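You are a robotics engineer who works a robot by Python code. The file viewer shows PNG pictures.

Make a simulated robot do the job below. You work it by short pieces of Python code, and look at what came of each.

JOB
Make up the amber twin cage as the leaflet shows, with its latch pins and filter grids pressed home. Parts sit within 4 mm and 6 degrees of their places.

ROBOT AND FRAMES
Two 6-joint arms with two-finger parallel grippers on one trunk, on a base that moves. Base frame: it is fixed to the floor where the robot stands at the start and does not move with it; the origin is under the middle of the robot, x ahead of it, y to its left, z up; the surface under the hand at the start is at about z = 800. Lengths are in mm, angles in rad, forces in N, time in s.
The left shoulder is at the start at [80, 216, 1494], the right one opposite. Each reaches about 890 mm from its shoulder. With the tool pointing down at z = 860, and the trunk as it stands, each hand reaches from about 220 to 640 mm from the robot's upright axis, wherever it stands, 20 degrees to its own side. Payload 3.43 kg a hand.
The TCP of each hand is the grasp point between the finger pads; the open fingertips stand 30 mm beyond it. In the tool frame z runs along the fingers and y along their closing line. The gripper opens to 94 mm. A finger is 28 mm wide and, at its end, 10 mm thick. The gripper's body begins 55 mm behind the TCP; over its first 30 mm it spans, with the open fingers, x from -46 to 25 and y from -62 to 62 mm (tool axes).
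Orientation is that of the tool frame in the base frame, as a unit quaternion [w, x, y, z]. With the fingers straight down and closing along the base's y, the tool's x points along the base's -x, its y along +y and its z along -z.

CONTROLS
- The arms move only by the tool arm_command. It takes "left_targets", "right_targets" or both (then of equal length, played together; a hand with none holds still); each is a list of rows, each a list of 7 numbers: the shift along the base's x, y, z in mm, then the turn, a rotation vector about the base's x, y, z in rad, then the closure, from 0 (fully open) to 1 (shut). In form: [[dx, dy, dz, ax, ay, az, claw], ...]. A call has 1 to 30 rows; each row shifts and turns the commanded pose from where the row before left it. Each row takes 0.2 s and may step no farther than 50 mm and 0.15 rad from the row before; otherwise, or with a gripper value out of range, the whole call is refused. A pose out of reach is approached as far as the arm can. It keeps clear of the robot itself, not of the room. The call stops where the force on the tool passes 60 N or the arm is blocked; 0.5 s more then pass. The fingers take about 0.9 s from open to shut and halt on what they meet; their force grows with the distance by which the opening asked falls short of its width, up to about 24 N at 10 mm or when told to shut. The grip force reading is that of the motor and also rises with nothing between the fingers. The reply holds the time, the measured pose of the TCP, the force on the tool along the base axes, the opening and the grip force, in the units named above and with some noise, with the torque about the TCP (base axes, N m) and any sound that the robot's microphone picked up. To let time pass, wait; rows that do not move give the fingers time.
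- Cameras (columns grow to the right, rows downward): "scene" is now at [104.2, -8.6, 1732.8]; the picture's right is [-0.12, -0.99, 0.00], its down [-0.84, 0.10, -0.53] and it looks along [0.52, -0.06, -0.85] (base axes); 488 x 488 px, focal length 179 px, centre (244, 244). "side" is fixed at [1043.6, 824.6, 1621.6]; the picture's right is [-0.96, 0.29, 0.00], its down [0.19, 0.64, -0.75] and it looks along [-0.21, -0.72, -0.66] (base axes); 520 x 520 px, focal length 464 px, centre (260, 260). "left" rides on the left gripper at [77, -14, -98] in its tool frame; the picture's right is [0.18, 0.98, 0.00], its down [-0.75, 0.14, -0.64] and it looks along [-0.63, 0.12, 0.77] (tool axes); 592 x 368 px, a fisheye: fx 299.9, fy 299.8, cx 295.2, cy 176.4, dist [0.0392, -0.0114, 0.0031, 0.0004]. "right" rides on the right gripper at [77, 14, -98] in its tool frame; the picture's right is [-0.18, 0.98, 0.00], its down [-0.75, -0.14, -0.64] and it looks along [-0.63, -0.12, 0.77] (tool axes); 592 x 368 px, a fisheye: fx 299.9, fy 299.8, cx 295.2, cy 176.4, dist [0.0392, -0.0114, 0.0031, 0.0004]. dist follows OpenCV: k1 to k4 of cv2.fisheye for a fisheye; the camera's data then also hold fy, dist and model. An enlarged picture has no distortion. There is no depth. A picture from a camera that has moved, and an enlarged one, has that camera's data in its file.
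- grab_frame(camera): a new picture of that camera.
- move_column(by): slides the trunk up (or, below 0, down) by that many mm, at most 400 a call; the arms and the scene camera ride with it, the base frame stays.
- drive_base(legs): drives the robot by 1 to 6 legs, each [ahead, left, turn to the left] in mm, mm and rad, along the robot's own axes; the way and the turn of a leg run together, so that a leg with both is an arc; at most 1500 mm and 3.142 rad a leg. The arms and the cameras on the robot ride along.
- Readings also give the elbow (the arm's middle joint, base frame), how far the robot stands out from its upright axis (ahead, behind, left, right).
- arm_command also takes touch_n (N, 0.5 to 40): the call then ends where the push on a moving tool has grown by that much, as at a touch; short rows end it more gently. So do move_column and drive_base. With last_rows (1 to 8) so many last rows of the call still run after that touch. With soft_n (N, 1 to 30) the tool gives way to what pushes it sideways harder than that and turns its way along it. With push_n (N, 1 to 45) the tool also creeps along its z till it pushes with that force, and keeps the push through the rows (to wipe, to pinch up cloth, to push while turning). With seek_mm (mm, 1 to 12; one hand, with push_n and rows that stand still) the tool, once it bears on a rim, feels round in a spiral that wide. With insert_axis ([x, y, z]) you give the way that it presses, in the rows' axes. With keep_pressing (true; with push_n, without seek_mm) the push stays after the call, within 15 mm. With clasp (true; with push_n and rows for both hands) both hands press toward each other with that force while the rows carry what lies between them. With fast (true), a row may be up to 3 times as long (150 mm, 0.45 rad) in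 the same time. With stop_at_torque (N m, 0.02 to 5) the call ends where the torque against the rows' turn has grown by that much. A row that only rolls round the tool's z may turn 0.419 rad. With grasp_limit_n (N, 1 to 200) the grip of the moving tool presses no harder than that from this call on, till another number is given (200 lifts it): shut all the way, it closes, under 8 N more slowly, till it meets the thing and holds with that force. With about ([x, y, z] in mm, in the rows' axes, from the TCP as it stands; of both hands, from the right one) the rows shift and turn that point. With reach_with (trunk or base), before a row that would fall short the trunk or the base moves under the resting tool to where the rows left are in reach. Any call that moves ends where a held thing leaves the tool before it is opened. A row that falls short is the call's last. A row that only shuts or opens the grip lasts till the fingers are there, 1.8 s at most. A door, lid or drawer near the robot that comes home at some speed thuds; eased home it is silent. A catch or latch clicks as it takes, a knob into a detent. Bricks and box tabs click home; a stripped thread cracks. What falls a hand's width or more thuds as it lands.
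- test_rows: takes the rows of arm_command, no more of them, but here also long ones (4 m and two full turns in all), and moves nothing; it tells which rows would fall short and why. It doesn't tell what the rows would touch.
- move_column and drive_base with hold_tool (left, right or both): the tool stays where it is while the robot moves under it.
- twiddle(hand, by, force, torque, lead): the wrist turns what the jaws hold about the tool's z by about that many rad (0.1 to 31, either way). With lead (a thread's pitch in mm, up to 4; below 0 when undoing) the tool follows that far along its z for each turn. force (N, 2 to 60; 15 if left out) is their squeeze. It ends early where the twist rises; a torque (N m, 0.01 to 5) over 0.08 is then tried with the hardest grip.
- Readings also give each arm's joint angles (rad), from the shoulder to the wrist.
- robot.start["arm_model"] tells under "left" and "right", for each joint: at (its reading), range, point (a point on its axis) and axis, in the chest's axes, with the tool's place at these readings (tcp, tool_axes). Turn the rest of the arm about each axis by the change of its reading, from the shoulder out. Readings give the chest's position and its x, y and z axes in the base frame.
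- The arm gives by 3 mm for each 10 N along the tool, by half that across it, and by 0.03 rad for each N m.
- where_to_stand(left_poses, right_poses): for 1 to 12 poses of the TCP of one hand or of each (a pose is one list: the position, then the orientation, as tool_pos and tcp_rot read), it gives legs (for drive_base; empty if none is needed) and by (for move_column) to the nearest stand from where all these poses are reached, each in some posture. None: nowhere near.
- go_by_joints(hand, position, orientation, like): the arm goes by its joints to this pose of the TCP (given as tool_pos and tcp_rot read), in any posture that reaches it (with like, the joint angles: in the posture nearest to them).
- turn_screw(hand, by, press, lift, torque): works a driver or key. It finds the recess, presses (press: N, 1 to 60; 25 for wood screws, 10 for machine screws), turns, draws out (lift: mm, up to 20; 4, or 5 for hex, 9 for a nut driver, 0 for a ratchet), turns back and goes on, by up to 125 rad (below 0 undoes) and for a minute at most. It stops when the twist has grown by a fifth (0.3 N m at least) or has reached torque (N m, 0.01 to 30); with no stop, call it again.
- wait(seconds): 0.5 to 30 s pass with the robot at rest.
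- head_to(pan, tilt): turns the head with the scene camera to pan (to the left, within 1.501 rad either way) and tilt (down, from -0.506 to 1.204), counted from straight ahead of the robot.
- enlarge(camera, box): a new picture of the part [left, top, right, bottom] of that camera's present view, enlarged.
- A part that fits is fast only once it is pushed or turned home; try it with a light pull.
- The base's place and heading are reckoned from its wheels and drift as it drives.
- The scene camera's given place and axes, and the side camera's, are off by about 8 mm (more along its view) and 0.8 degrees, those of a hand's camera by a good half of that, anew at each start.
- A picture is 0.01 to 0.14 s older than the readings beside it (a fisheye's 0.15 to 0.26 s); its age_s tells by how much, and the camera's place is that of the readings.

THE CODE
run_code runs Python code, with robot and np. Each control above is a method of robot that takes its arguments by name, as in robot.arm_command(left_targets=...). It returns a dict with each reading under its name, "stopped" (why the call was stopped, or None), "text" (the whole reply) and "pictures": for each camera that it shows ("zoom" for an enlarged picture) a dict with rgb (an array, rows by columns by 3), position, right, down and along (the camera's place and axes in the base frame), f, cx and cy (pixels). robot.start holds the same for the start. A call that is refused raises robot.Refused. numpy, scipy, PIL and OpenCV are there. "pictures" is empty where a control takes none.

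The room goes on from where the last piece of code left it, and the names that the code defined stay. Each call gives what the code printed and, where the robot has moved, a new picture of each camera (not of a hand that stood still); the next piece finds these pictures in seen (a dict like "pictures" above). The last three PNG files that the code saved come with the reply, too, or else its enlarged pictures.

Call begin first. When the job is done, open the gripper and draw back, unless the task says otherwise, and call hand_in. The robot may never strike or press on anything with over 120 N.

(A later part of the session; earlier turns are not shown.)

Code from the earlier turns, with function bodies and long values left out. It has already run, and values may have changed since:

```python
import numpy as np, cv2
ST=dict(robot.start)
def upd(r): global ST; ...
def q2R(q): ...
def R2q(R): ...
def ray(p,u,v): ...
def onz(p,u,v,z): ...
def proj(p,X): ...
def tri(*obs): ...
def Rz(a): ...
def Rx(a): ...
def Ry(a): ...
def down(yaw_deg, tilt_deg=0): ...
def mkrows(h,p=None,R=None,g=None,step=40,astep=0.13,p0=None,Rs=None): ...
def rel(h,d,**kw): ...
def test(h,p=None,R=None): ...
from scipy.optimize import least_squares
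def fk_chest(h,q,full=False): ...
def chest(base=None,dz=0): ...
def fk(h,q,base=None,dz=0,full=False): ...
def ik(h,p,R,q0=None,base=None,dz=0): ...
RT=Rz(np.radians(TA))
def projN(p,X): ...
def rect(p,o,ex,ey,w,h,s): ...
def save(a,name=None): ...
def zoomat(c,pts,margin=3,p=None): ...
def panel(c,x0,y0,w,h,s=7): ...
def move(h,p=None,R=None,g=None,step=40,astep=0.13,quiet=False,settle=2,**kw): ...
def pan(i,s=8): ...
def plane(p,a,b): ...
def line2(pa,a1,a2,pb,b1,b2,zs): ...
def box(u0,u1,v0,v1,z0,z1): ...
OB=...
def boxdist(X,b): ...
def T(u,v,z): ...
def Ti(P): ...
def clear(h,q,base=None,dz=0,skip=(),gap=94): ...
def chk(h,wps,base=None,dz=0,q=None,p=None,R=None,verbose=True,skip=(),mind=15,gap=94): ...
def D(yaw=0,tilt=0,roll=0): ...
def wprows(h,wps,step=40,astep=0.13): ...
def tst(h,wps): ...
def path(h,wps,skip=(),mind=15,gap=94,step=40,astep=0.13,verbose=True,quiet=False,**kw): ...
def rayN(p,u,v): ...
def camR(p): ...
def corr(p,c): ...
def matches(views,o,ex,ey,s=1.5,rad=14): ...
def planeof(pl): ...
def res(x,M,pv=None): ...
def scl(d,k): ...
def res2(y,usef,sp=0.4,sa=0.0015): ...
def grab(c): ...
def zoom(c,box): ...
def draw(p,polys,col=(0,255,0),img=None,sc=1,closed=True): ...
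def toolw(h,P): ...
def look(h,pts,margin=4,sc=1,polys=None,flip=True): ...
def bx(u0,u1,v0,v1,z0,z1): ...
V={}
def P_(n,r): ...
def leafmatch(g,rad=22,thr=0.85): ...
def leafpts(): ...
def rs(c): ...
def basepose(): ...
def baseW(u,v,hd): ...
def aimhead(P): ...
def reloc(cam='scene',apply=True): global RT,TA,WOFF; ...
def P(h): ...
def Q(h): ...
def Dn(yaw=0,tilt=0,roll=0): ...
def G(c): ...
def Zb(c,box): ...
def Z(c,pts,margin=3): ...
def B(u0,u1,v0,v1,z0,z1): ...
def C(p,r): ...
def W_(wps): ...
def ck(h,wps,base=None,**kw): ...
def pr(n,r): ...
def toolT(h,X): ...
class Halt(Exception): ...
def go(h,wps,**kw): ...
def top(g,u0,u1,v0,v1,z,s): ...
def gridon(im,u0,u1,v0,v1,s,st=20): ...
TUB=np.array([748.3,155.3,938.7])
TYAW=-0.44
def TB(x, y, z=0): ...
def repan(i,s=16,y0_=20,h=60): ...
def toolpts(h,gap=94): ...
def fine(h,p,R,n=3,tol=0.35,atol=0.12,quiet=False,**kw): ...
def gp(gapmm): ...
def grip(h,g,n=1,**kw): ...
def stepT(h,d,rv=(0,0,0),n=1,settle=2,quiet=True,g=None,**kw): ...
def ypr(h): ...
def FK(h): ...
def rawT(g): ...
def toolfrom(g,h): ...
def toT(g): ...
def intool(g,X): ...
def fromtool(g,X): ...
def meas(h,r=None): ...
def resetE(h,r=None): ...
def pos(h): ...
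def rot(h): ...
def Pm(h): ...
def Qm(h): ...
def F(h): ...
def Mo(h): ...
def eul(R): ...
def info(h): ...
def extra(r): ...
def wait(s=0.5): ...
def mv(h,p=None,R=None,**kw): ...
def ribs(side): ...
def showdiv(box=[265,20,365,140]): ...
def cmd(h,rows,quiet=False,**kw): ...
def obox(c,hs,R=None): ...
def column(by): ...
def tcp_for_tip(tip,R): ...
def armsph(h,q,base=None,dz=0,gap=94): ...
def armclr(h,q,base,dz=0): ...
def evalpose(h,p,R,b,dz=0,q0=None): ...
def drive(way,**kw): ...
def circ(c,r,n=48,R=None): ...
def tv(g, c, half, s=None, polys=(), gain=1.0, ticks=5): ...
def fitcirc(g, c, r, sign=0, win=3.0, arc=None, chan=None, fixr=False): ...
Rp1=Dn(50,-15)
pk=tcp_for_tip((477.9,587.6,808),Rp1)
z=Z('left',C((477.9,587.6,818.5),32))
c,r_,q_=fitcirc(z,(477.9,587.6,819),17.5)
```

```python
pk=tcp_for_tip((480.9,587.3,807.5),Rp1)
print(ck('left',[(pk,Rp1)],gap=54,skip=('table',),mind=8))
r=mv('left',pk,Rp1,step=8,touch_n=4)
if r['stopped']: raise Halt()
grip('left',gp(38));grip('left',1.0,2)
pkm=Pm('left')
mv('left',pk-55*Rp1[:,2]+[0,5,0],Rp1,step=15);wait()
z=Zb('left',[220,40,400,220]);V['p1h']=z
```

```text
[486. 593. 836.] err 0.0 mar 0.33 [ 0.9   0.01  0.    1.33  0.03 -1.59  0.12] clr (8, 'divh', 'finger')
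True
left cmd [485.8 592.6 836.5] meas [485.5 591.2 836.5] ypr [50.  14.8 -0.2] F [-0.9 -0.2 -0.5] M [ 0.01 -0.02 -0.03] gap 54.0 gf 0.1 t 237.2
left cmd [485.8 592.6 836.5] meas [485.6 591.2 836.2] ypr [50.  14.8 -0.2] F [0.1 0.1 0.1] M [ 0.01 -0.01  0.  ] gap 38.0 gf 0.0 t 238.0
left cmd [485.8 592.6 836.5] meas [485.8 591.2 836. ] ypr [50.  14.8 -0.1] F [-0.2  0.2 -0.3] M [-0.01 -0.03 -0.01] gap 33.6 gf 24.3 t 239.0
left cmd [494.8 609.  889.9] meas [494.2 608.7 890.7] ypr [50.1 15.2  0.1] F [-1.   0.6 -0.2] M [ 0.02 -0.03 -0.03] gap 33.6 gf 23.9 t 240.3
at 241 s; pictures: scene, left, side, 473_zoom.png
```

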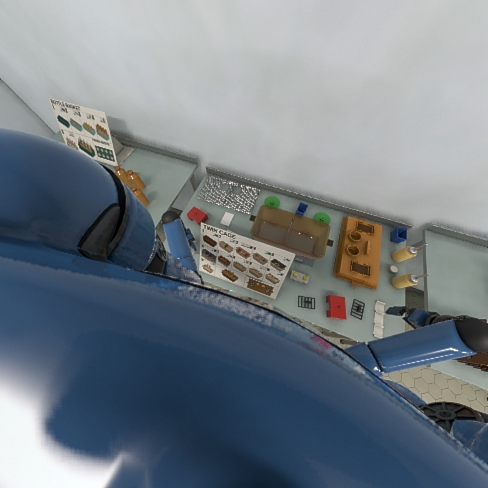

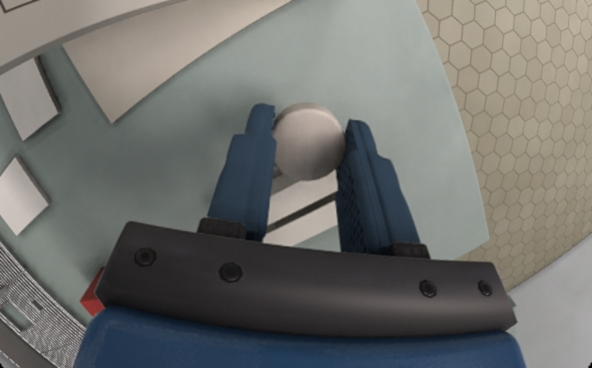

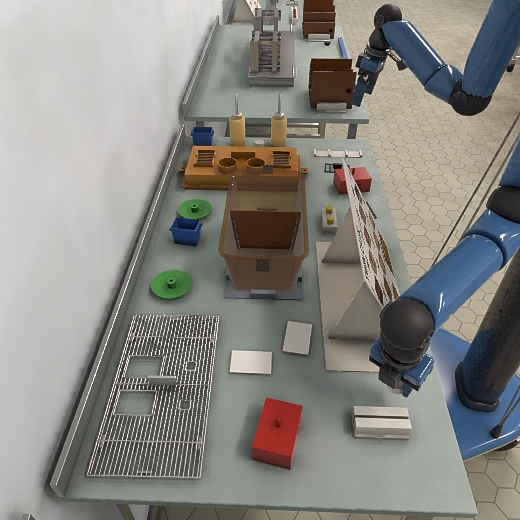

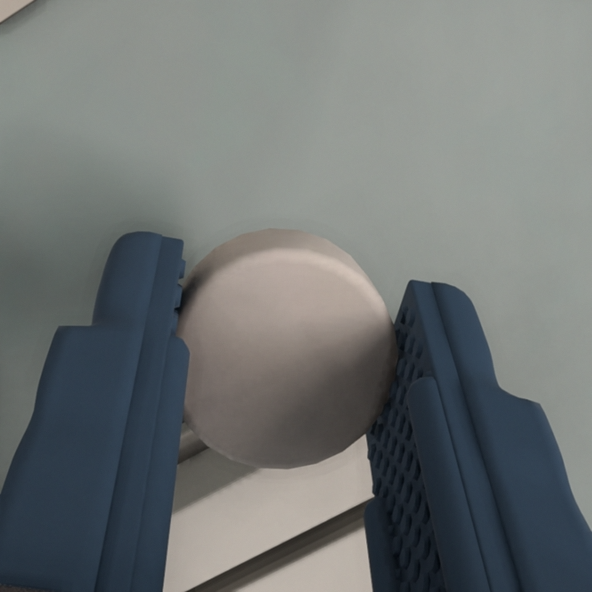

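```python
pt=(np.array([480.9,587.3,819])-[485.8,592.0,836.3])@Rp1;print(pt)
z=V['p1h'];c=fromtool(z,pt);c2,r_,q_=fitcirc(z,c,17.6,arc=(-10,120),fixr=True,win=2);print(intool(z,c2),q_)
im1=draw(z,[circ(c,17.6),circ(c-[0,0,18],17.6)])
Rp2=Dn(90,-15);tgt=TB(-40,0,0);tgt[2]=809+18
pl=tgt-Rp2@pt;print(pl)
go('left',[((520,690,930),Rp1),((700,660,990),Dn(80,-15)),((748,450,1005),Rp2),(pl+[0,10,160],Rp2)],gap=34,step=30)
ck('left',[(pl+[0,3,60],Rp2),(pl,Rp2)],gap=46,skip=('table',))
wait();z=Zb('left',[130,0,470,230]);save(np.hstack([im1,draw(z,[circ(tgt,17.6),[TB(-2,-90,-7.4),TB(-2,90,-7.4),TB(2,90,-7.4),TB(2,-90,-7.4)],[TB(-2,-74,-130),TB(-2,74,-130)]])]))
```

```text
[ 2.042  0.733 18.458]
[ 1.665 -0.269 18.355] 0.9487179487179487
[749.34  202.049 844.3  ]
[520. 690. 930.] err 0.0 mar 0.16 [ 1.01  0.22  0.    1.36  0.   -1.84  0.01] clr (40, 'divh', 'finger')
[700. 660. 990.] err 0.0 mar 0.15 [ 0.76  0.54  0.    1.06  0.19 -1.79  0.8 ] clr (60, 'leaf', 'cam')
[ 748.  450. 1005.] err 0.0 mar 0.18 [ 0.36  0.38  0.    1.37  0.26 -1.79  1.41] clr (56, 'leaf', 'fore')
[ 749.  212. 1004.] err 0.0 mar 0.22 [-0.13  0.41  0.    1.32  0.25 -1.65  1.88] clr (33, 'lugL', 'finger')
left cmd [ 749.3  212.2 1004.3] meas [ 749.1  212.6 1004.5] ypr [90.1 15.1 -0.2] F [ 0.3  0.2 -0.1] M [ 0.01 -0.02 -0.01] gap 33.6 gf 24.2 t 246.9
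[749. 205. 904.] err 0.0 mar 0.46 [-0.15  0.46  0.    0.92  0.26 -1.31  1.81] clr (26, 'divd', 'finger')
[749. 202. 844.] err 0.0 mar 0.33 [-0.15  0.65  0.    0.36  0.31 -0.96  1.7 ] clr (18, 'divd', 'cam')
at 247 s; pictures: scene, left, side, v028.png
```

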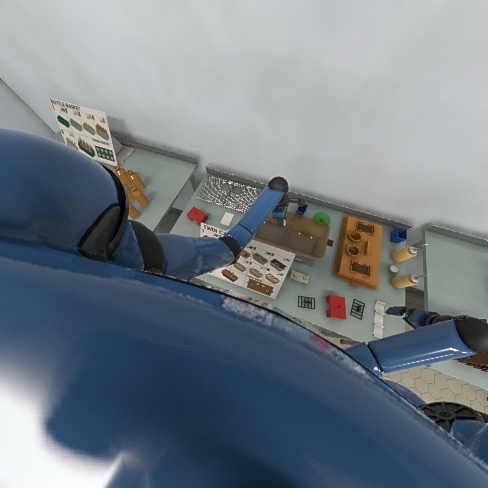

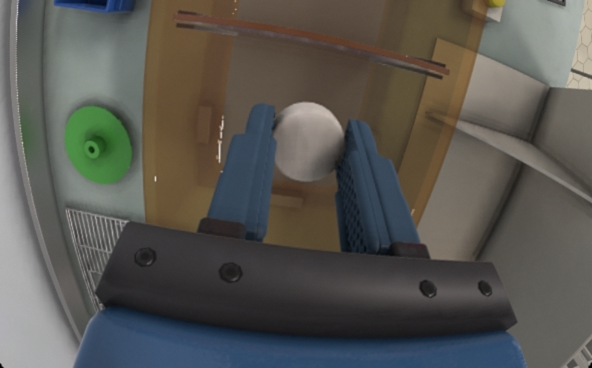

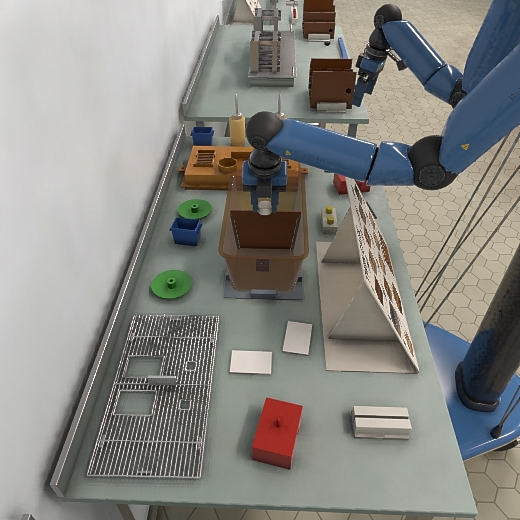

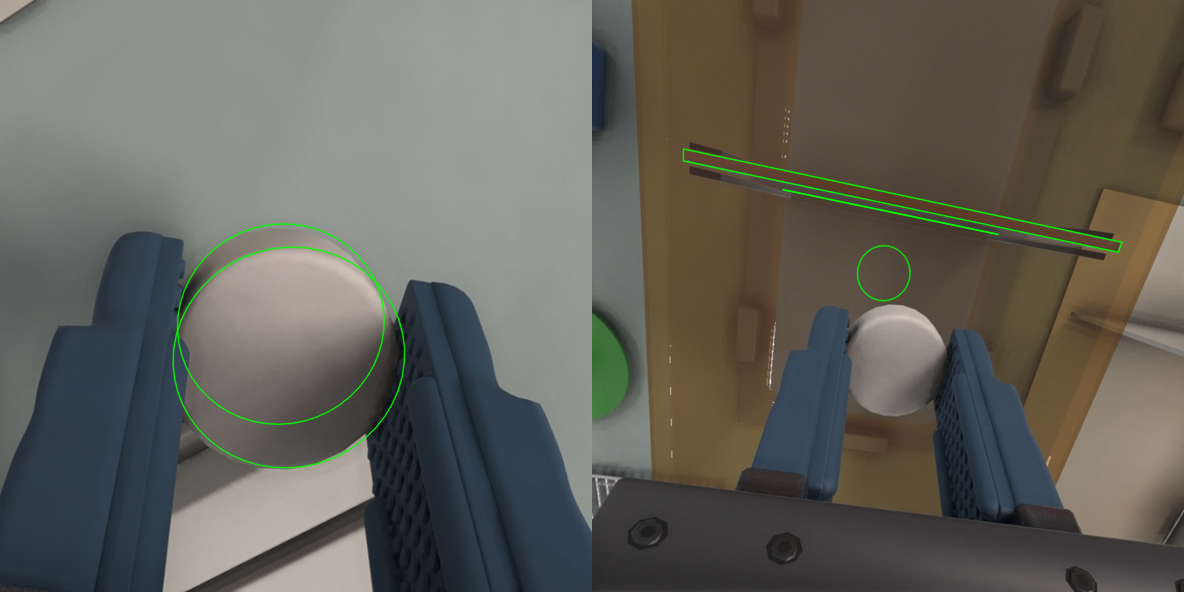

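```python
pt=np.array([1.7,0,18.4]);pl=tgt-Rp2@pt
print(tst('left',W_([(pl+[0,3,60],Rp2),(pl-[0,0,3],Rp2)])))
mv('left',pl+[0,3,60],Rp2,step=20);print(ST['chest position'],clear('left',ST['left_joint angles'],gap=34))
r=mv('left',pl+[0,0,12],Rp2,step=8,touch_n=4);print(ST['chest position'],clear('left',ST['left_joint angles'],gap=34),armclr('left',ST['left_joint angles'],None))
```

```text
True
left cmd [748.3 204.5 904.3] meas [747.3 203.7 904.2] ypr [90.1 15.  -0.1] F [-0.6  0.5  0.6] M [-0.04  0.03 -0.01] gap 33.6 gf 24.9 t 249.2
[218.1, 135.5, 1507.3] (24, 'divd', 'finger')
left cmd [748.6 201.4 855.9] meas [748.5 200.4 854.4] ypr [90.  15.1 -0.1] F [0.4 0.4 0.1] M [0.   0.02 0.02] gap 33.6 gf 24.1 t 251.7
[218.1, 135.7, 1507.3] (21, 'table', 'finger') 24.47722458312893
at 252 s; pictures: scene, left, side
```

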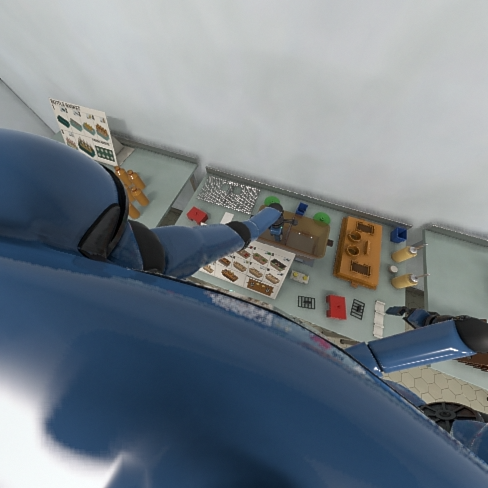

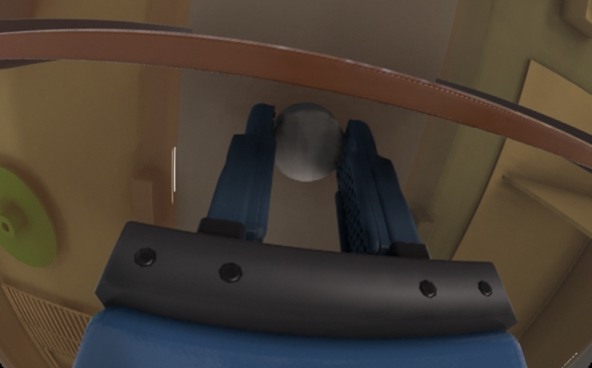

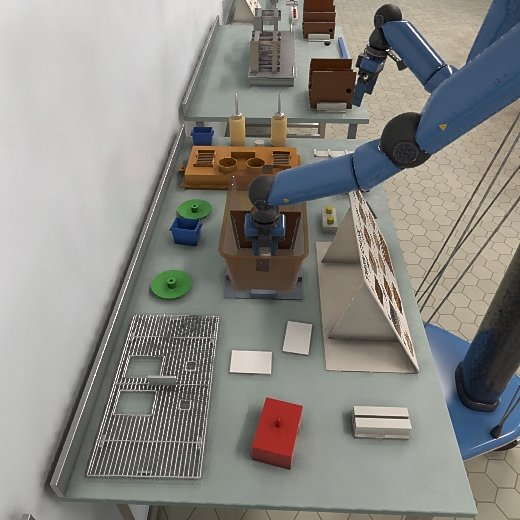

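```python
r=mv('left',pl-[0,0,3],Rp2,step=2,touch_n=2.5)
grip('left',gp(48))
mv('left',pl+[0,3,60],Rp2,step=15);mv('left',pl+[0,20,110],Rp2,step=20);wait()
z=Z('left',C(tgt,32));c,r_,q_=fitcirc(z,tgt,17.6)
def inTB(X): d=Rz(np.radians(TYAW)).T@(np.array(X,float)-TUB);return np.array([-d[1],d[0],d[2]])
print(inTB(c),r_,q_);save(tv(z,tgt,30,polys=[circ(c,r_)],gain=1.5))
```

```text
STOPPED: touch row 10/10
left cmd [748.6 201.7 843.1] meas [747.9 201.6 843.1] ypr [90.1 15.1 -0.1] F [-0.6 -0.2  1.2] M [-0.04 -0.   -0.04] gap 33.6 gf 24.4 t 254.1
left cmd [748.6 201.7 843.1] meas [747.8 200.1 842.8] ypr [90.1 15.1 -0. ] F [ 0.  -0.3  0. ] M [-0.    0.01  0.01] gap 47.8 gf 0.1 t 254.9
left cmd [748.2 204.5 904.2] meas [747.1 203.8 903.9] ypr [90.  15.1 -0.1] F [-1.   0.6 -0.1] M [0.   0.02 0.01] gap 47.8 gf 0.0 t 256.5
left cmd [748.3 221.8 954.1] meas [747.2 221.9 953.3] ypr [90.1 15.1 -0. ] F [-0.6 -0.4  0.8] M [-0.02 -0.01 -0.01] gap 47.8 gf 0.0 t 257.6
[ -40.513    0.218 -111.7  ] 17.680265532113154 0.8658536585365854
at 258 s; pictures: scene, left, side, v029.png
```

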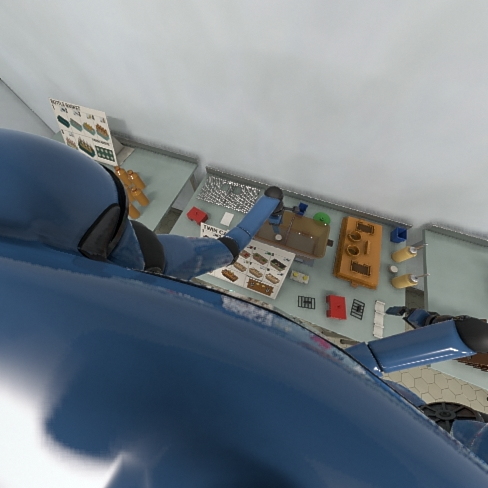

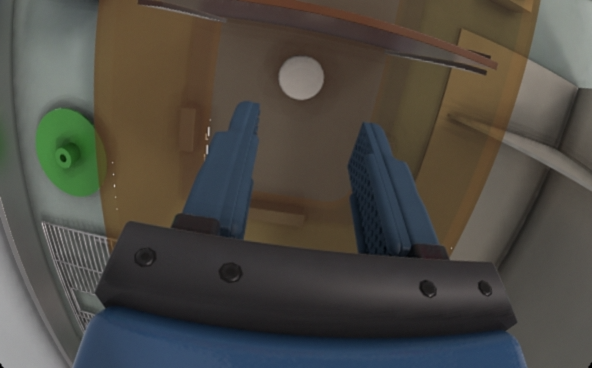

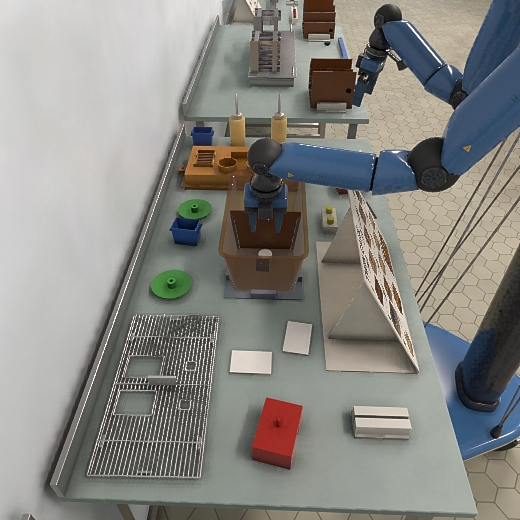

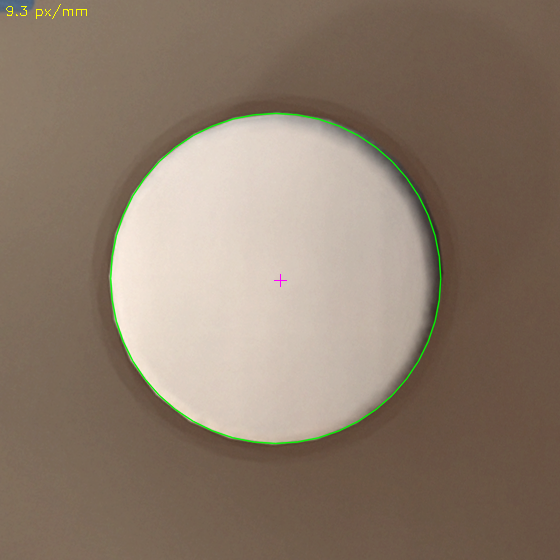

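```python
def rectpts(c,yaw,L,Wd): # L along yaw direction
    return np.array(c,float)+np.array([[L/2,Wd/2,0],[-L/2,Wd/2,0],[-L/2,-Wd/2,0],[L/2,-Wd/2,0]])@Rz(np.radians(yaw)).T
def fitrect(g,c,yaw,L,Wd,win=3.0,free=True,sides=(0,1,2,3),sign=0):
    c=np.array(c,float);img=g['rgb'].astype(np.float32)
    for it in range(3):
        R=Rz(np.radians(yaw));w=win/(1+it*0.8);t=np.linspace(-w,w,61);E=[];Sd=[]
        for k,(n,d,hl) in enumerate([((1,0,0),L/2,Wd/2),((0,1,0),Wd/2,L/2),((-1,0,0),L/2,Wd/2),((0,-1,0),Wd/2,L/2)]):
            if k not in sides: continue
            n=R@np.array(n,float);tg=np.cross([0,0,1],n);s_=np.linspace(-hl*0.9,hl*0.9,30)
            X=c+s_[:,None,None]*tg+(d+t)[None,:,None]*n
            u,v=projN(g,X);pf=cv2.remap(img,(u-.5).astype(np.float32),(v-.5).astype(np.float32),cv2.INTER_LINEAR)
            dd=np.gradient(cv2.GaussianBlur(pf,(7,1),1.5),axis=1);dd=np.linalg.norm(dd,axis=-1) if not sign else dd.sum(-1)*sign;kk=dd.argmax(1);ok=(kk>1)&(kk<59)
            E.append(X[np.arange(30),kk][ok,:2]);Sd+=[k]*ok.sum()
        E=np.vstack(E);Sd=np.array(Sd)
        def f(x):
            a=np.radians(x[2])+Sd*np.pi/2;l,w_=(x[3],x[4]) if free else(L,Wd)
            return np.r_[(E[:,0]-x[0])*np.cos(a)+(E[:,1]-x[1])*np.sin(a)-np.where(Sd%2==0,l/2,w_/2),0.01*(x[3]-L),0.01*(x[4]-Wd)]
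        s=least_squares(f,[c[0],c[1],yaw,L,Wd],loss='cauchy',f_scale=0.25);c[:2]=s.x[:2];yaw=s.x[2];L,Wd=s.x[3:]
    return c,yaw,L,Wd,float(np.mean(np.abs(s.fun)<0.4))
cs=[onz(V['h1z'],*uv,849.5) for uv in[(213,238),(414,218),(308,461)]];print(np.array(cs))
hc=(cs[1]+cs[2])/2;d=cs[2]-cs[0];hy=np.degrees(np.arctan2(d[1],d[0]));print(hc,hy)
mv('left',(748,230,1005),Rp2,step=20)
grip('left',gp(40))
go('left',[((748,450,1005),Dn(90,0)),((hc[0],hc[1]-20,980),Dn(hy,0)),((hc[0],hc[1],945),Dn(hy,0))],gap=40);wait()
z=Z('left',C(hc,70));r=fitrect(z,hc,hy,99,70);print(r);V['h2']=z
save(draw(z,[rectpts(*r[:4]),circ(r[0],4.5),circ(r[0]+[0,0,22],2.5)],sc=1.3))
```

```text
[[736.097 632.801 849.5  ]
 [668.347 649.005 849.5  ]
 [759.653 728.763 849.5  ]]
[714.    688.884 849.5  ] 76.20818280230158
left cmd [ 747.9  229.8 1004.9] meas [ 747.7  229.2 1004.4] ypr [90.1 15.1 -0. ] F [ 0.7 -0.1  1.2] M [-0.01 -0.04 -0.01] gap 47.8 gf 0.1 t 259.6
left cmd [ 747.9  229.8 1004.9] meas [ 748.   229.1 1004. ] ypr [90.1 15.1  0. ] F [-0.3 -1.   0. ] M [-0.   -0.02  0.01] gap 40.0 gf 0.1 t 260.1
[ 748.  450. 1005.] err 0.0 mar 0.22 [ 0.25  0.35  0.    1.43 -0.   -1.78  1.47] clr (34, 'tubL', 'finger')
[714. 669. 980.] err 0.0 mar 0.24 [ 0.69  0.47  0.    1.17 -0.   -1.64  0.79] clr (56, 'leaf', 'fore')
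[714. 689. 945.] err 0.0 mar 0.44 [ 0.72  0.52  0.    0.97 -0.   -1.49  0.75] clr (50, 'hutL', 'finger')
left cmd [713.6 689.2 944.5] meas [712.5 690.2 943.1] ypr [76.3 -0.  -0.3] F [-0.1 -0.6  0.9] M [ 0.03  0.04 -0.01] gap 40.0 gf 0.1 t 263.5
(array([714.509, 688.862, 849.5  ]), np.float64(76.70700640202116), np.float64(100.23381912760773), np.float64(69.73723419087914), 0.8360655737704918)
at 264 s; pictures: scene, left, side, v030.png
```

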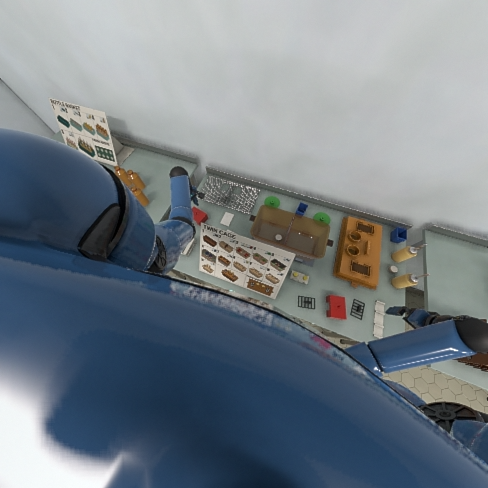

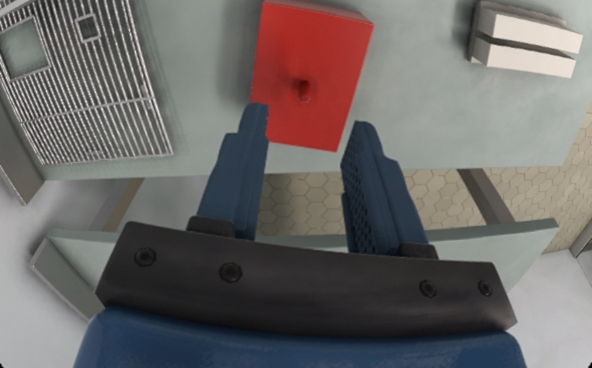

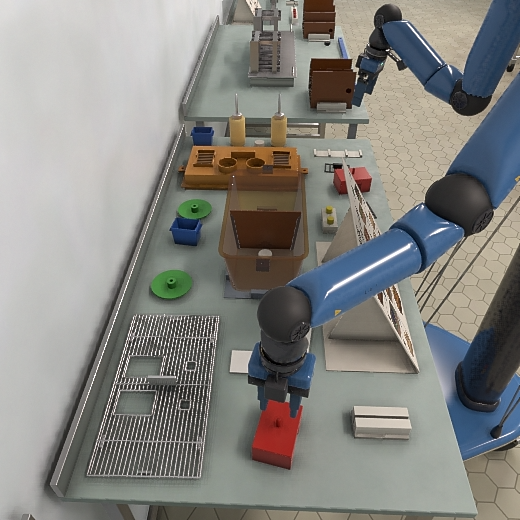

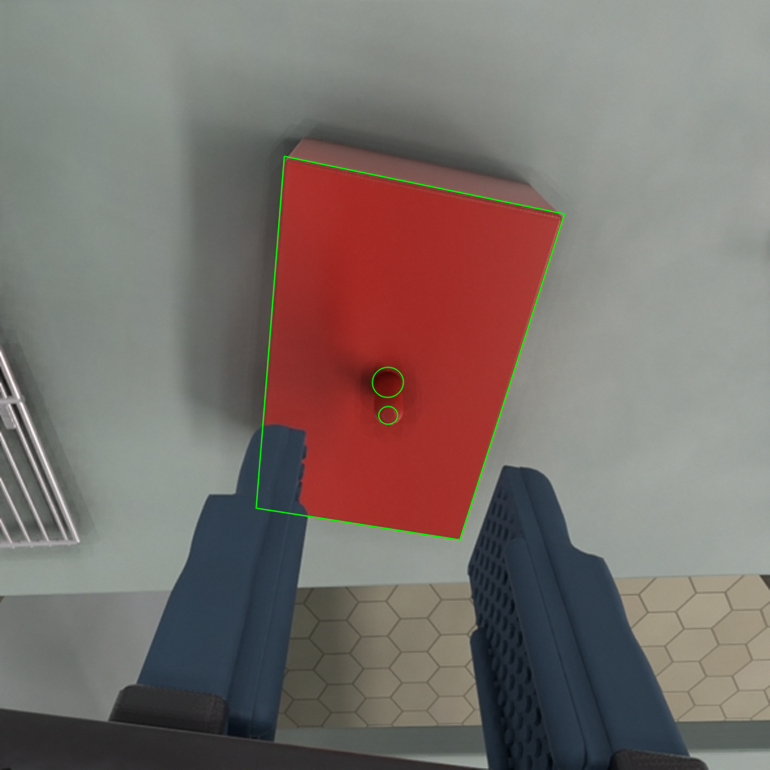

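```python
hc,hy=r[0],r[1];Rh=Dn(hy,0)
grip('left',gp(26))
r=mv('left',(hc[0],hc[1],882),Rh,step=8,touch_n=4)
if r['stopped']: raise Halt()
grip('left',gp(12));grip('left',1.0,2)
mv('left',(hc[0],hc[1],910),Rh,step=8);wait(0.8);print(F('left'))
z=Zb('left',[180,0,450,240]);c=z['tool'][0]-[0,0,32.5];r=fitrect(z,c,hy,100,69.8,free=False);print(r,intool(z,r[0]),eul(z['tool'][1]))
save(draw(z,[rectpts(*r[:4])],sc=1.2));zs=Zb('side',[230,350,330,480])
```

```text
left cmd [713.6 689.2 944.5] meas [713.4 689.3 944.1] ypr [76.4 -0.  -0.3] F [-0.1 -0.4  0.5] M [ 0.01  0.   -0.02] gap 25.6 gf 0.0 t 264.8
left cmd [714.5 689.2 882. ] meas [714.6 690.2 882.1] ypr [76.8 -0.  -0.3] F [0.3 0.5 0.1] M [-0.01  0.02  0.01] gap 25.6 gf 0.1 t 267.9
left cmd [714.5 689.2 882. ] meas [714.9 690.2 881.8] ypr [76.8 -0.  -0.3] F [0.1 0.  0. ] M [-0.03 -0.01  0.03] gap 11.9 gf 0.0 t 268.4
left cmd [714.5 689.2 882. ] meas [715.  690.2 882.2] ypr [76.8 -0.  -0.3] F [-0.6  0.2 -0.9] M [ 0.02  0.01 -0.02] gap 6.7 gf 24.3 t 269.2
left cmd [714.7 688.7 909.9] meas [715.2 688.1 909.8] ypr [76.9  0.  -0.1] F [0.3 0.7 0.5] M [ 0.   -0.01  0.02] gap 6.7 gf 23.8 t 270.5
[ 0.786  0.482 -0.2  ]
(array([715.152, 687.187, 877.639]), np.float64(76.79408947828846), np.float64(100.0), np.float64(69.8), 0.7295081967213115) [ 1.904  0.017 32.499] [76.91  -0.027 -0.194]
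at 271 s; pictures: scene, left, side, v031.png
```

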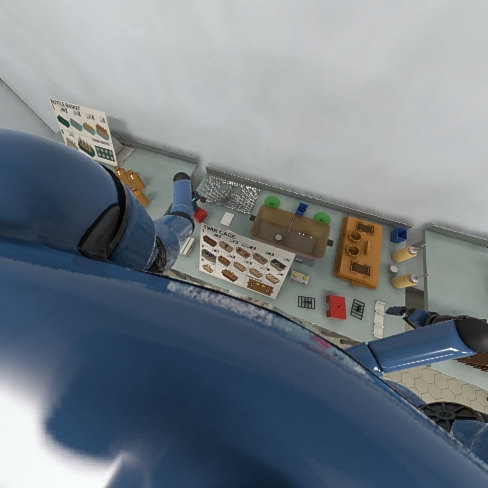

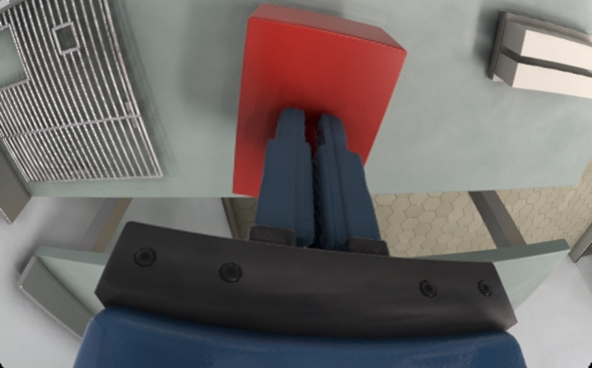

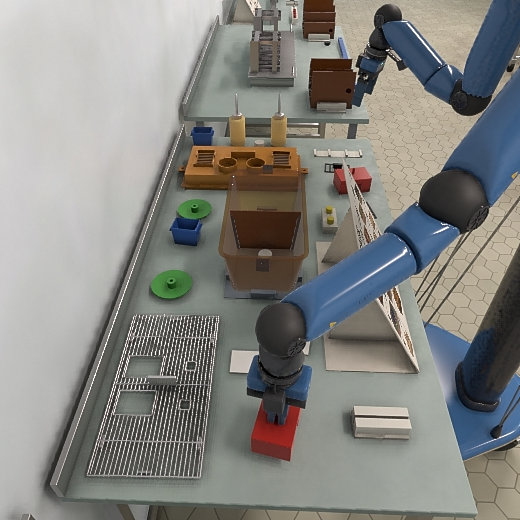

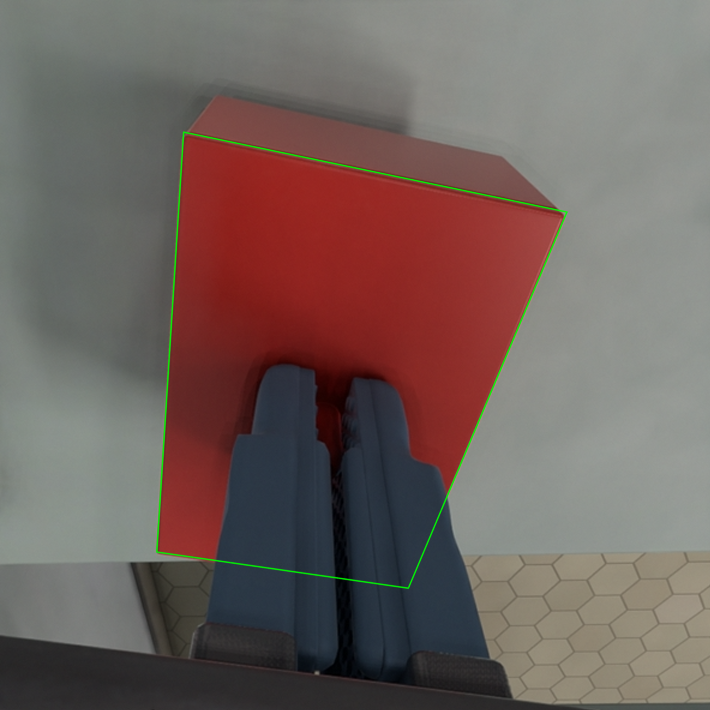

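```python
del OB['hutL']
Rh2=Dn(TYAW,0);ht=np.array([1.6,0,32.5]);tgt=TB(-110,0,0);tgt[2]=808.5+48.5;pl=tgt-Rh2@ht;print(pl)
go('left',[((720,660,1020),Dn(60,0)),((748,480,1045),Rh2),((pl[0],pl[1],1045),Rh2)],gap=8,step=25,astep=0.09)
ck('left',[(pl,Rh2)],gap=24)
mv('left',(pl[0],pl[1],920),Rh2,step=15);wait()
z=Zb('left',[180,0,450,240]);c=fromtool(z,ht);r=fitrect(z,c,TYAW,100,69.8,free=False);print(r,intool(z,r[0]),inTB(r[0]),eul(z['tool'][1]))
save(draw(z,[rectpts(*r[:4])],sc=1.0))
```

```text
[750.745 265.284 889.5  ]
[ 720.  660. 1020.] err 0.0 mar 0.25 [ 0.67  0.47  0.    1.29 -0.   -1.76  0.52] clr (60, 'leaf', 'fore')
[ 748.  480. 1045.] err 0.0 mar 0.11 [ 0.31  0.38  0.    1.51 -0.   -1.89 -0.17] clr (70, 'leaf', 'fore')
[ 751.  265. 1045.] err 0.0 mar 0.11 [-0.13  0.42  0.    1.44 -0.   -1.87  0.27] clr (69, 'leaf', 'fore')
  | heard: thud
STOPPED: stopped in row 8 (left hand): the held thing left the tool; the commanded pose is now the measured one
left cmd [ 721.6  647.  1019.6] meas [ 721.6  647.  1019.6] ypr [56.1 -0.2  0.1] F [0.6 0.5 0.7] M [0.01 0.   0.02] gap 0.0 gf 18.5 t 273.2
Traceback (most recent call last):
  File "code65", line 4, in <module>
    go('left',[((720,660,1020),Dn(60,0)),((748,480,1045),Rh2),((pl[0],pl[1],1045),Rh2)],gap=8,step=25,astep=0.09)
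    ~~^^^^^^^^^^^^^^^^^^^^^^^^^^^^^^^^^^^^^^^^^^^^^^^^^^^^^^^^^^^^^^^^^^^^^^^^^^^^^^^^^^^^^^^^^^^^^^^^^^^^^^^^^^^
  File "code35", line 4, in go
    if not path(h,W_(wps),**kw): raise Halt('go')
                                 ^^^^^^^^^^^^^^^^
Halt: go
at 273 s; pictures: scene, left, side
```

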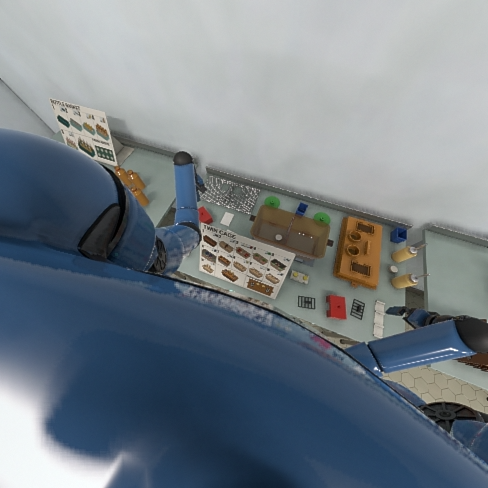

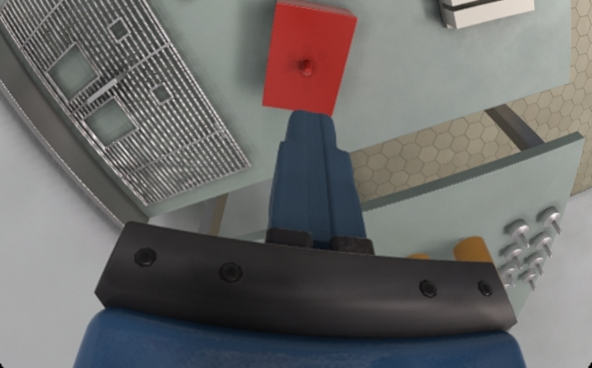

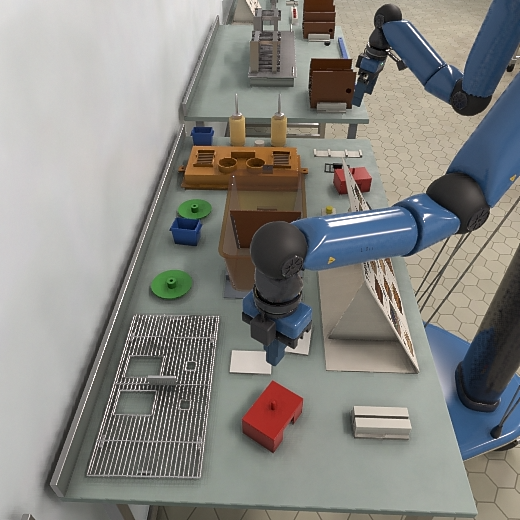

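```python
g=G('left');cs=[onz(g,*uv,849.5) for uv in[(277,2),(356,16),(263,104)]];hc=(cs[1]+cs[2])/2;d=cs[2]-cs[0];hy=np.degrees(np.arctan2(d[1],d[0]));print(hc,hy)
grip('left',0.0)
go('left',[((hc[0],hc[1],945),Dn(hy,0))]);wait()
z=Z('left',C(hc,70));r=fitrect(z,hc,hy,100,69.8,win=4);print(r);V['h2']=z
save(draw(z,[rectpts(*r[:4]),circ(r[0],4.5),circ(r[0]+[0,0,22],2.5)],sc=1.0))
zs=Zb('side',[220,310,330,470])
```

```text
[722.688 654.777 849.5  ] 56.832456049374414
left cmd [ 721.6  647.  1019.6] meas [ 721.6  646.5 1019.9] ypr [56.1 -0.2  0.1] F [-0.3 -0.2  0.8] M [-0.02 -0.02 -0.02] gap 93.7 gf 0.1 t 274.6
[723. 655. 945.] err 0.0 mar 0.32 [ 0.66  0.48  0.    1.03 -0.   -1.52  0.48] clr (52, 'leaf', 'fore')
left cmd [723.1 653.5 945.8] meas [723.4 652.1 946.6] ypr [56.7  0.   0.2] F [-0.9  0.8 -0.3] M [ 0.03  0.   -0.03] gap 93.7 gf 0.0 t 275.7
(array([724.391, 655.444, 849.5  ]), np.float64(56.61635177591137), np.float64(100.86631661467801), np.float64(69.9677600948156), 0.8770491803278688)
at 276 s; pictures: scene, left, side, v032.png
```

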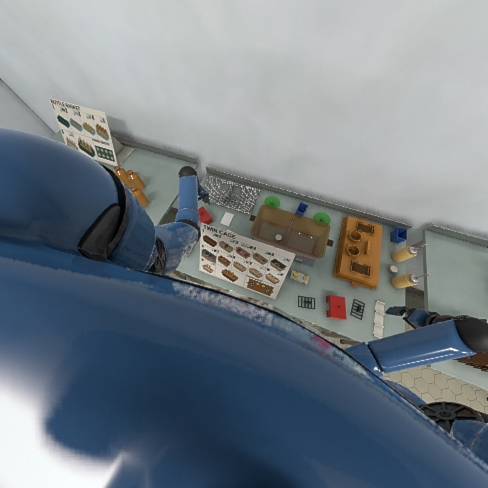

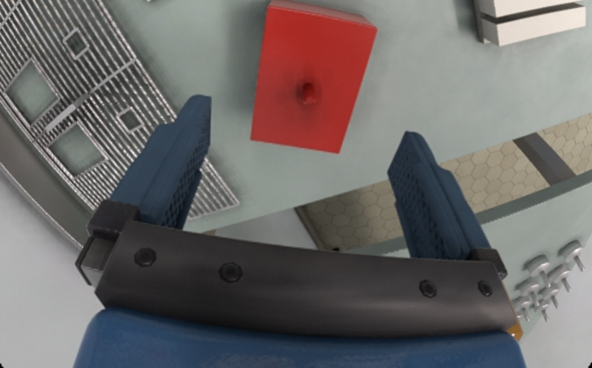

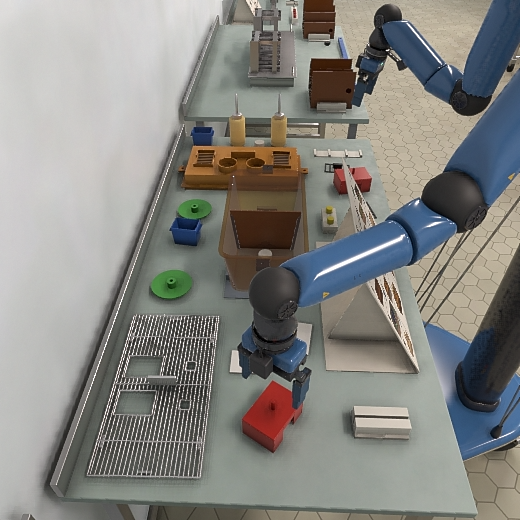

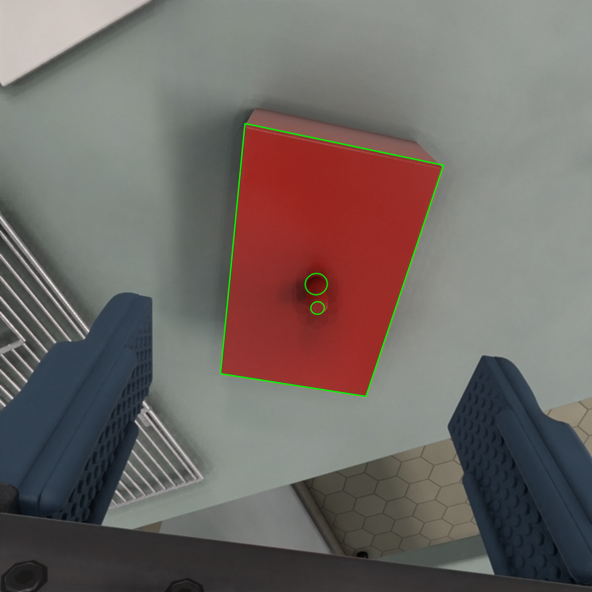

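```python
hc,hy=r[0],r[1];Rh=Dn(hy,0)
mv('left',(hc[0],hc[1],900),Rh,step=15)
r=mv('left',(hc[0],hc[1],861.5),Rh,step=8,touch_n=4)
if r['stopped']: raise Halt()
grip('left',gp(74));grip('left',1.0,2)
mv('left',(hc[0],hc[1],869),Rh,step=4)
def hutinhand(h,yaw,ht=(0,0,12)):
    z=Zb(h,[130,0,480,250]);c=fromtool(z,ht);r=fitrect(z,c,yaw,100,69.8,free=True);print('in tool',intool(z,r[0]).round(1),'rel yaw %.1f'%(r[1]-eul(z['tool'][1])[0]),np.round(r[2:],1),'gap',ST[h+'_finger_gap']);return z,r
wait(0.5);hutinhand('left',hy);wait(4);z,r=hutinhand('left',hy)
save(draw(z,[rectpts(*r[:4])],sc=1.0))
```

```text
left cmd [724.7 655.4 899.6] meas [725.5 655.2 898.7] ypr [56.6  0.1  0.3] F [-0.1 -0.1  0.5] M [ 0.04  0.01 -0.01] gap 93.7 gf 0.2 t 277.6
left cmd [724.2 655.3 861.6] meas [723.7 654.8 861.9] ypr [56.6 -0.  -0.2] F [-0.9 -0.3 -0.1] M [-0.03  0.02 -0.01] gap 93.7 gf 0.1 t 279.8
left cmd [724.2 655.3 861.6] meas [723.8 654.8 861.7] ypr [56.6 -0.  -0.2] F [ 0.6 -0.4 -0.7] M [-0.01 -0.01  0.  ] gap 73.8 gf 0.1 t 280.5
left cmd [724.2 655.3 861.6] meas [723.5 655.7 862.3] ypr [56.7 -0.  -0.1] F [-0.9 -0.5  0.9] M [ 0.04 -0.05 -0.04] gap 69.6 gf 23.6 t 281.7
left cmd [724.3 655.8 869.1] meas [724.2 656.7 869.6] ypr [56.7  0.1 -0.2] F [-0.4  0.8 -1. ] M [-0.01 -0.03 -0.01] gap 69.6 gf 23.9 t 282.6
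in tool [ 1.  -0.1 12. ] rel yaw -0.2 [100.4  69.7   0.9] gap 69.6
in tool [ 1.  -0.1 12. ] rel yaw -0.2 [100.5  69.7   0.9] gap 69.6
at 287 s; pictures: scene, left, side, v033.png
```

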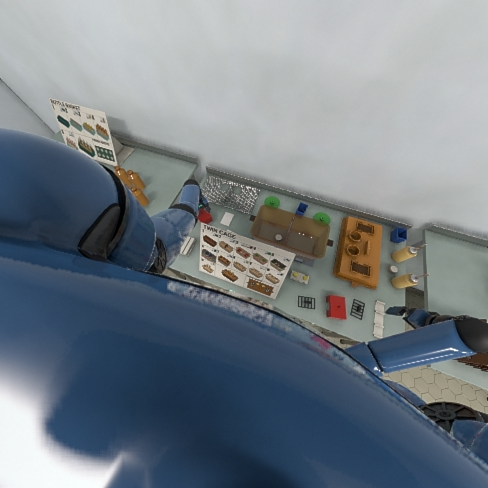

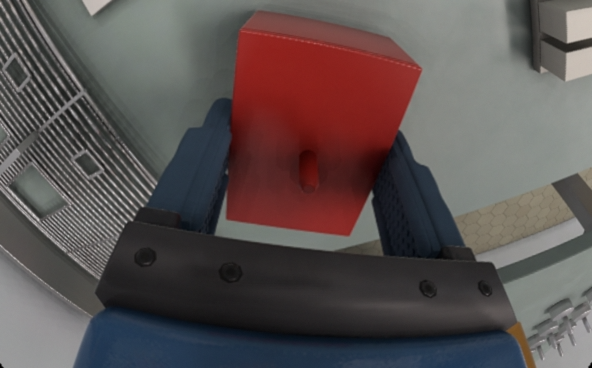

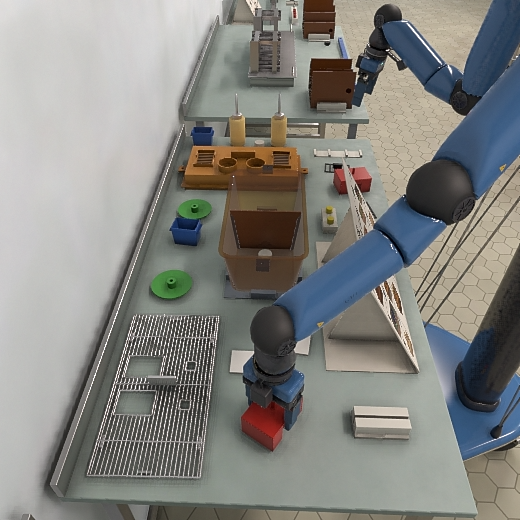

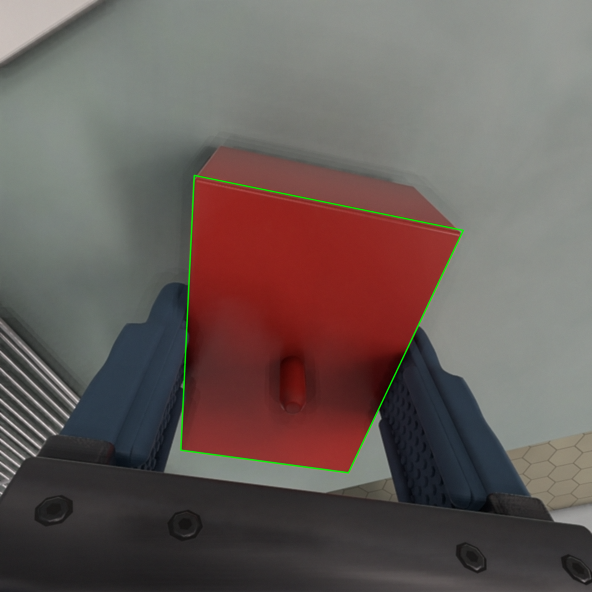

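```python
def toolpts(h,gap=94):
    s=-1 if h=='left' else 1
    Pp=[]
    for x in(-46,-22,0,25):
        for y in np.linspace(-59,59,6):
            for z in(-55,-85,-120): Pp.append([x,y if x>-30 else y*0.55,z,0])
    for sg in(-1,1):
        for x in(-14,14):
            for z,t in((30,10),(10,13),(-10,15),(-35,15),(-55,15)):
                Pp.append([x,sg*gap/2,z,0]);Pp.append([x,sg*(gap/2+t),z,0])
    Pp.append([87,s*16,-112,26])
    return np.array(Pp,float)
ht=np.array([0.8,0,12]);pl=tgt-Rh2@ht;print(pl)
mv('left',(hc[0],hc[1],900),Rh,step=15,quiet=True)
go('left',[((748,560,930),Rh2)],gap=70,step=25,astep=0.09);hutinhand('left',TYAW)
go('left',[((748,490,1020),Rh2),((pl[0],pl[1],1020),Rh2)],gap=70,step=25,astep=0.09)
ck('left',[(pl,Rh2)],gap=78)
mv('left',(pl[0],pl[1],935),Rh2,step=15);wait()
z,r=hutinhand('left',TYAW);print(inTB(r[0]),r[1])
```

```text
[749.945 265.291 869.   ]
[748. 560. 930.] err 0.0 mar 0.51 [ 0.47  0.43  0.    1.07 -0.   -1.5  -0.33] clr (35, 'leaf', 'fore')
left cmd [748.3 560.  929.6] meas [749.2 560.1 928.6] ypr [-0.7 -0.1 -0.2] F [ 0.1  0.6 -0.9] M [-0.02  0.02 -0.05] gap 69.6 gf 23.6 t 291.1
in tool [-0.6 -0.1 12. ] rel yaw -0.0 [101.3  69.6   0.8] gap 69.6
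[ 748.  490. 1020.] err 0.0 mar 0.19 [ 0.33  0.37  0.    1.45 -0.   -1.82 -0.19] clr (44, 'leaf', 'fore')
[ 750.  265. 1020.] err 0.0 mar 0.18 [-0.13  0.41  0.    1.39 -0.   -1.8   0.27] clr (51, 'lugL', 'finger')
left cmd [ 750.2  265.6 1019.9] meas [ 751.2  266.7 1019.5] ypr [-0.5 -0.1 -0.2] F [-0.4  0.9 -0.6] M [ 0.03  0.01 -0.02] gap 69.6 gf 23.8 t 294.6
[750. 265. 869.] err 0.0 mar 0.30 [-0.13  0.5   0.    0.76 -0.   -1.26  0.27] clr (6, 'tubL', 'finger')
left cmd [749.7 265.3 935.1] meas [748.8 265.2 935.5] ypr [-0.6 -0.1 -0.3] F [-0.2 -0.1 -0.7] M [-0.03  0.03  0.02] gap 69.6 gf 23.5 t 296.3
in tool [ 0.3 -0.1 12. ] rel yaw -0.2 [99.3 69.8  0.7] gap 69.6
[-109.589   -0.822  -14.504] -0.7781474051322912
at 297 s; pictures: scene, left, side, 559_zoom.png, 566_zoom.png
```

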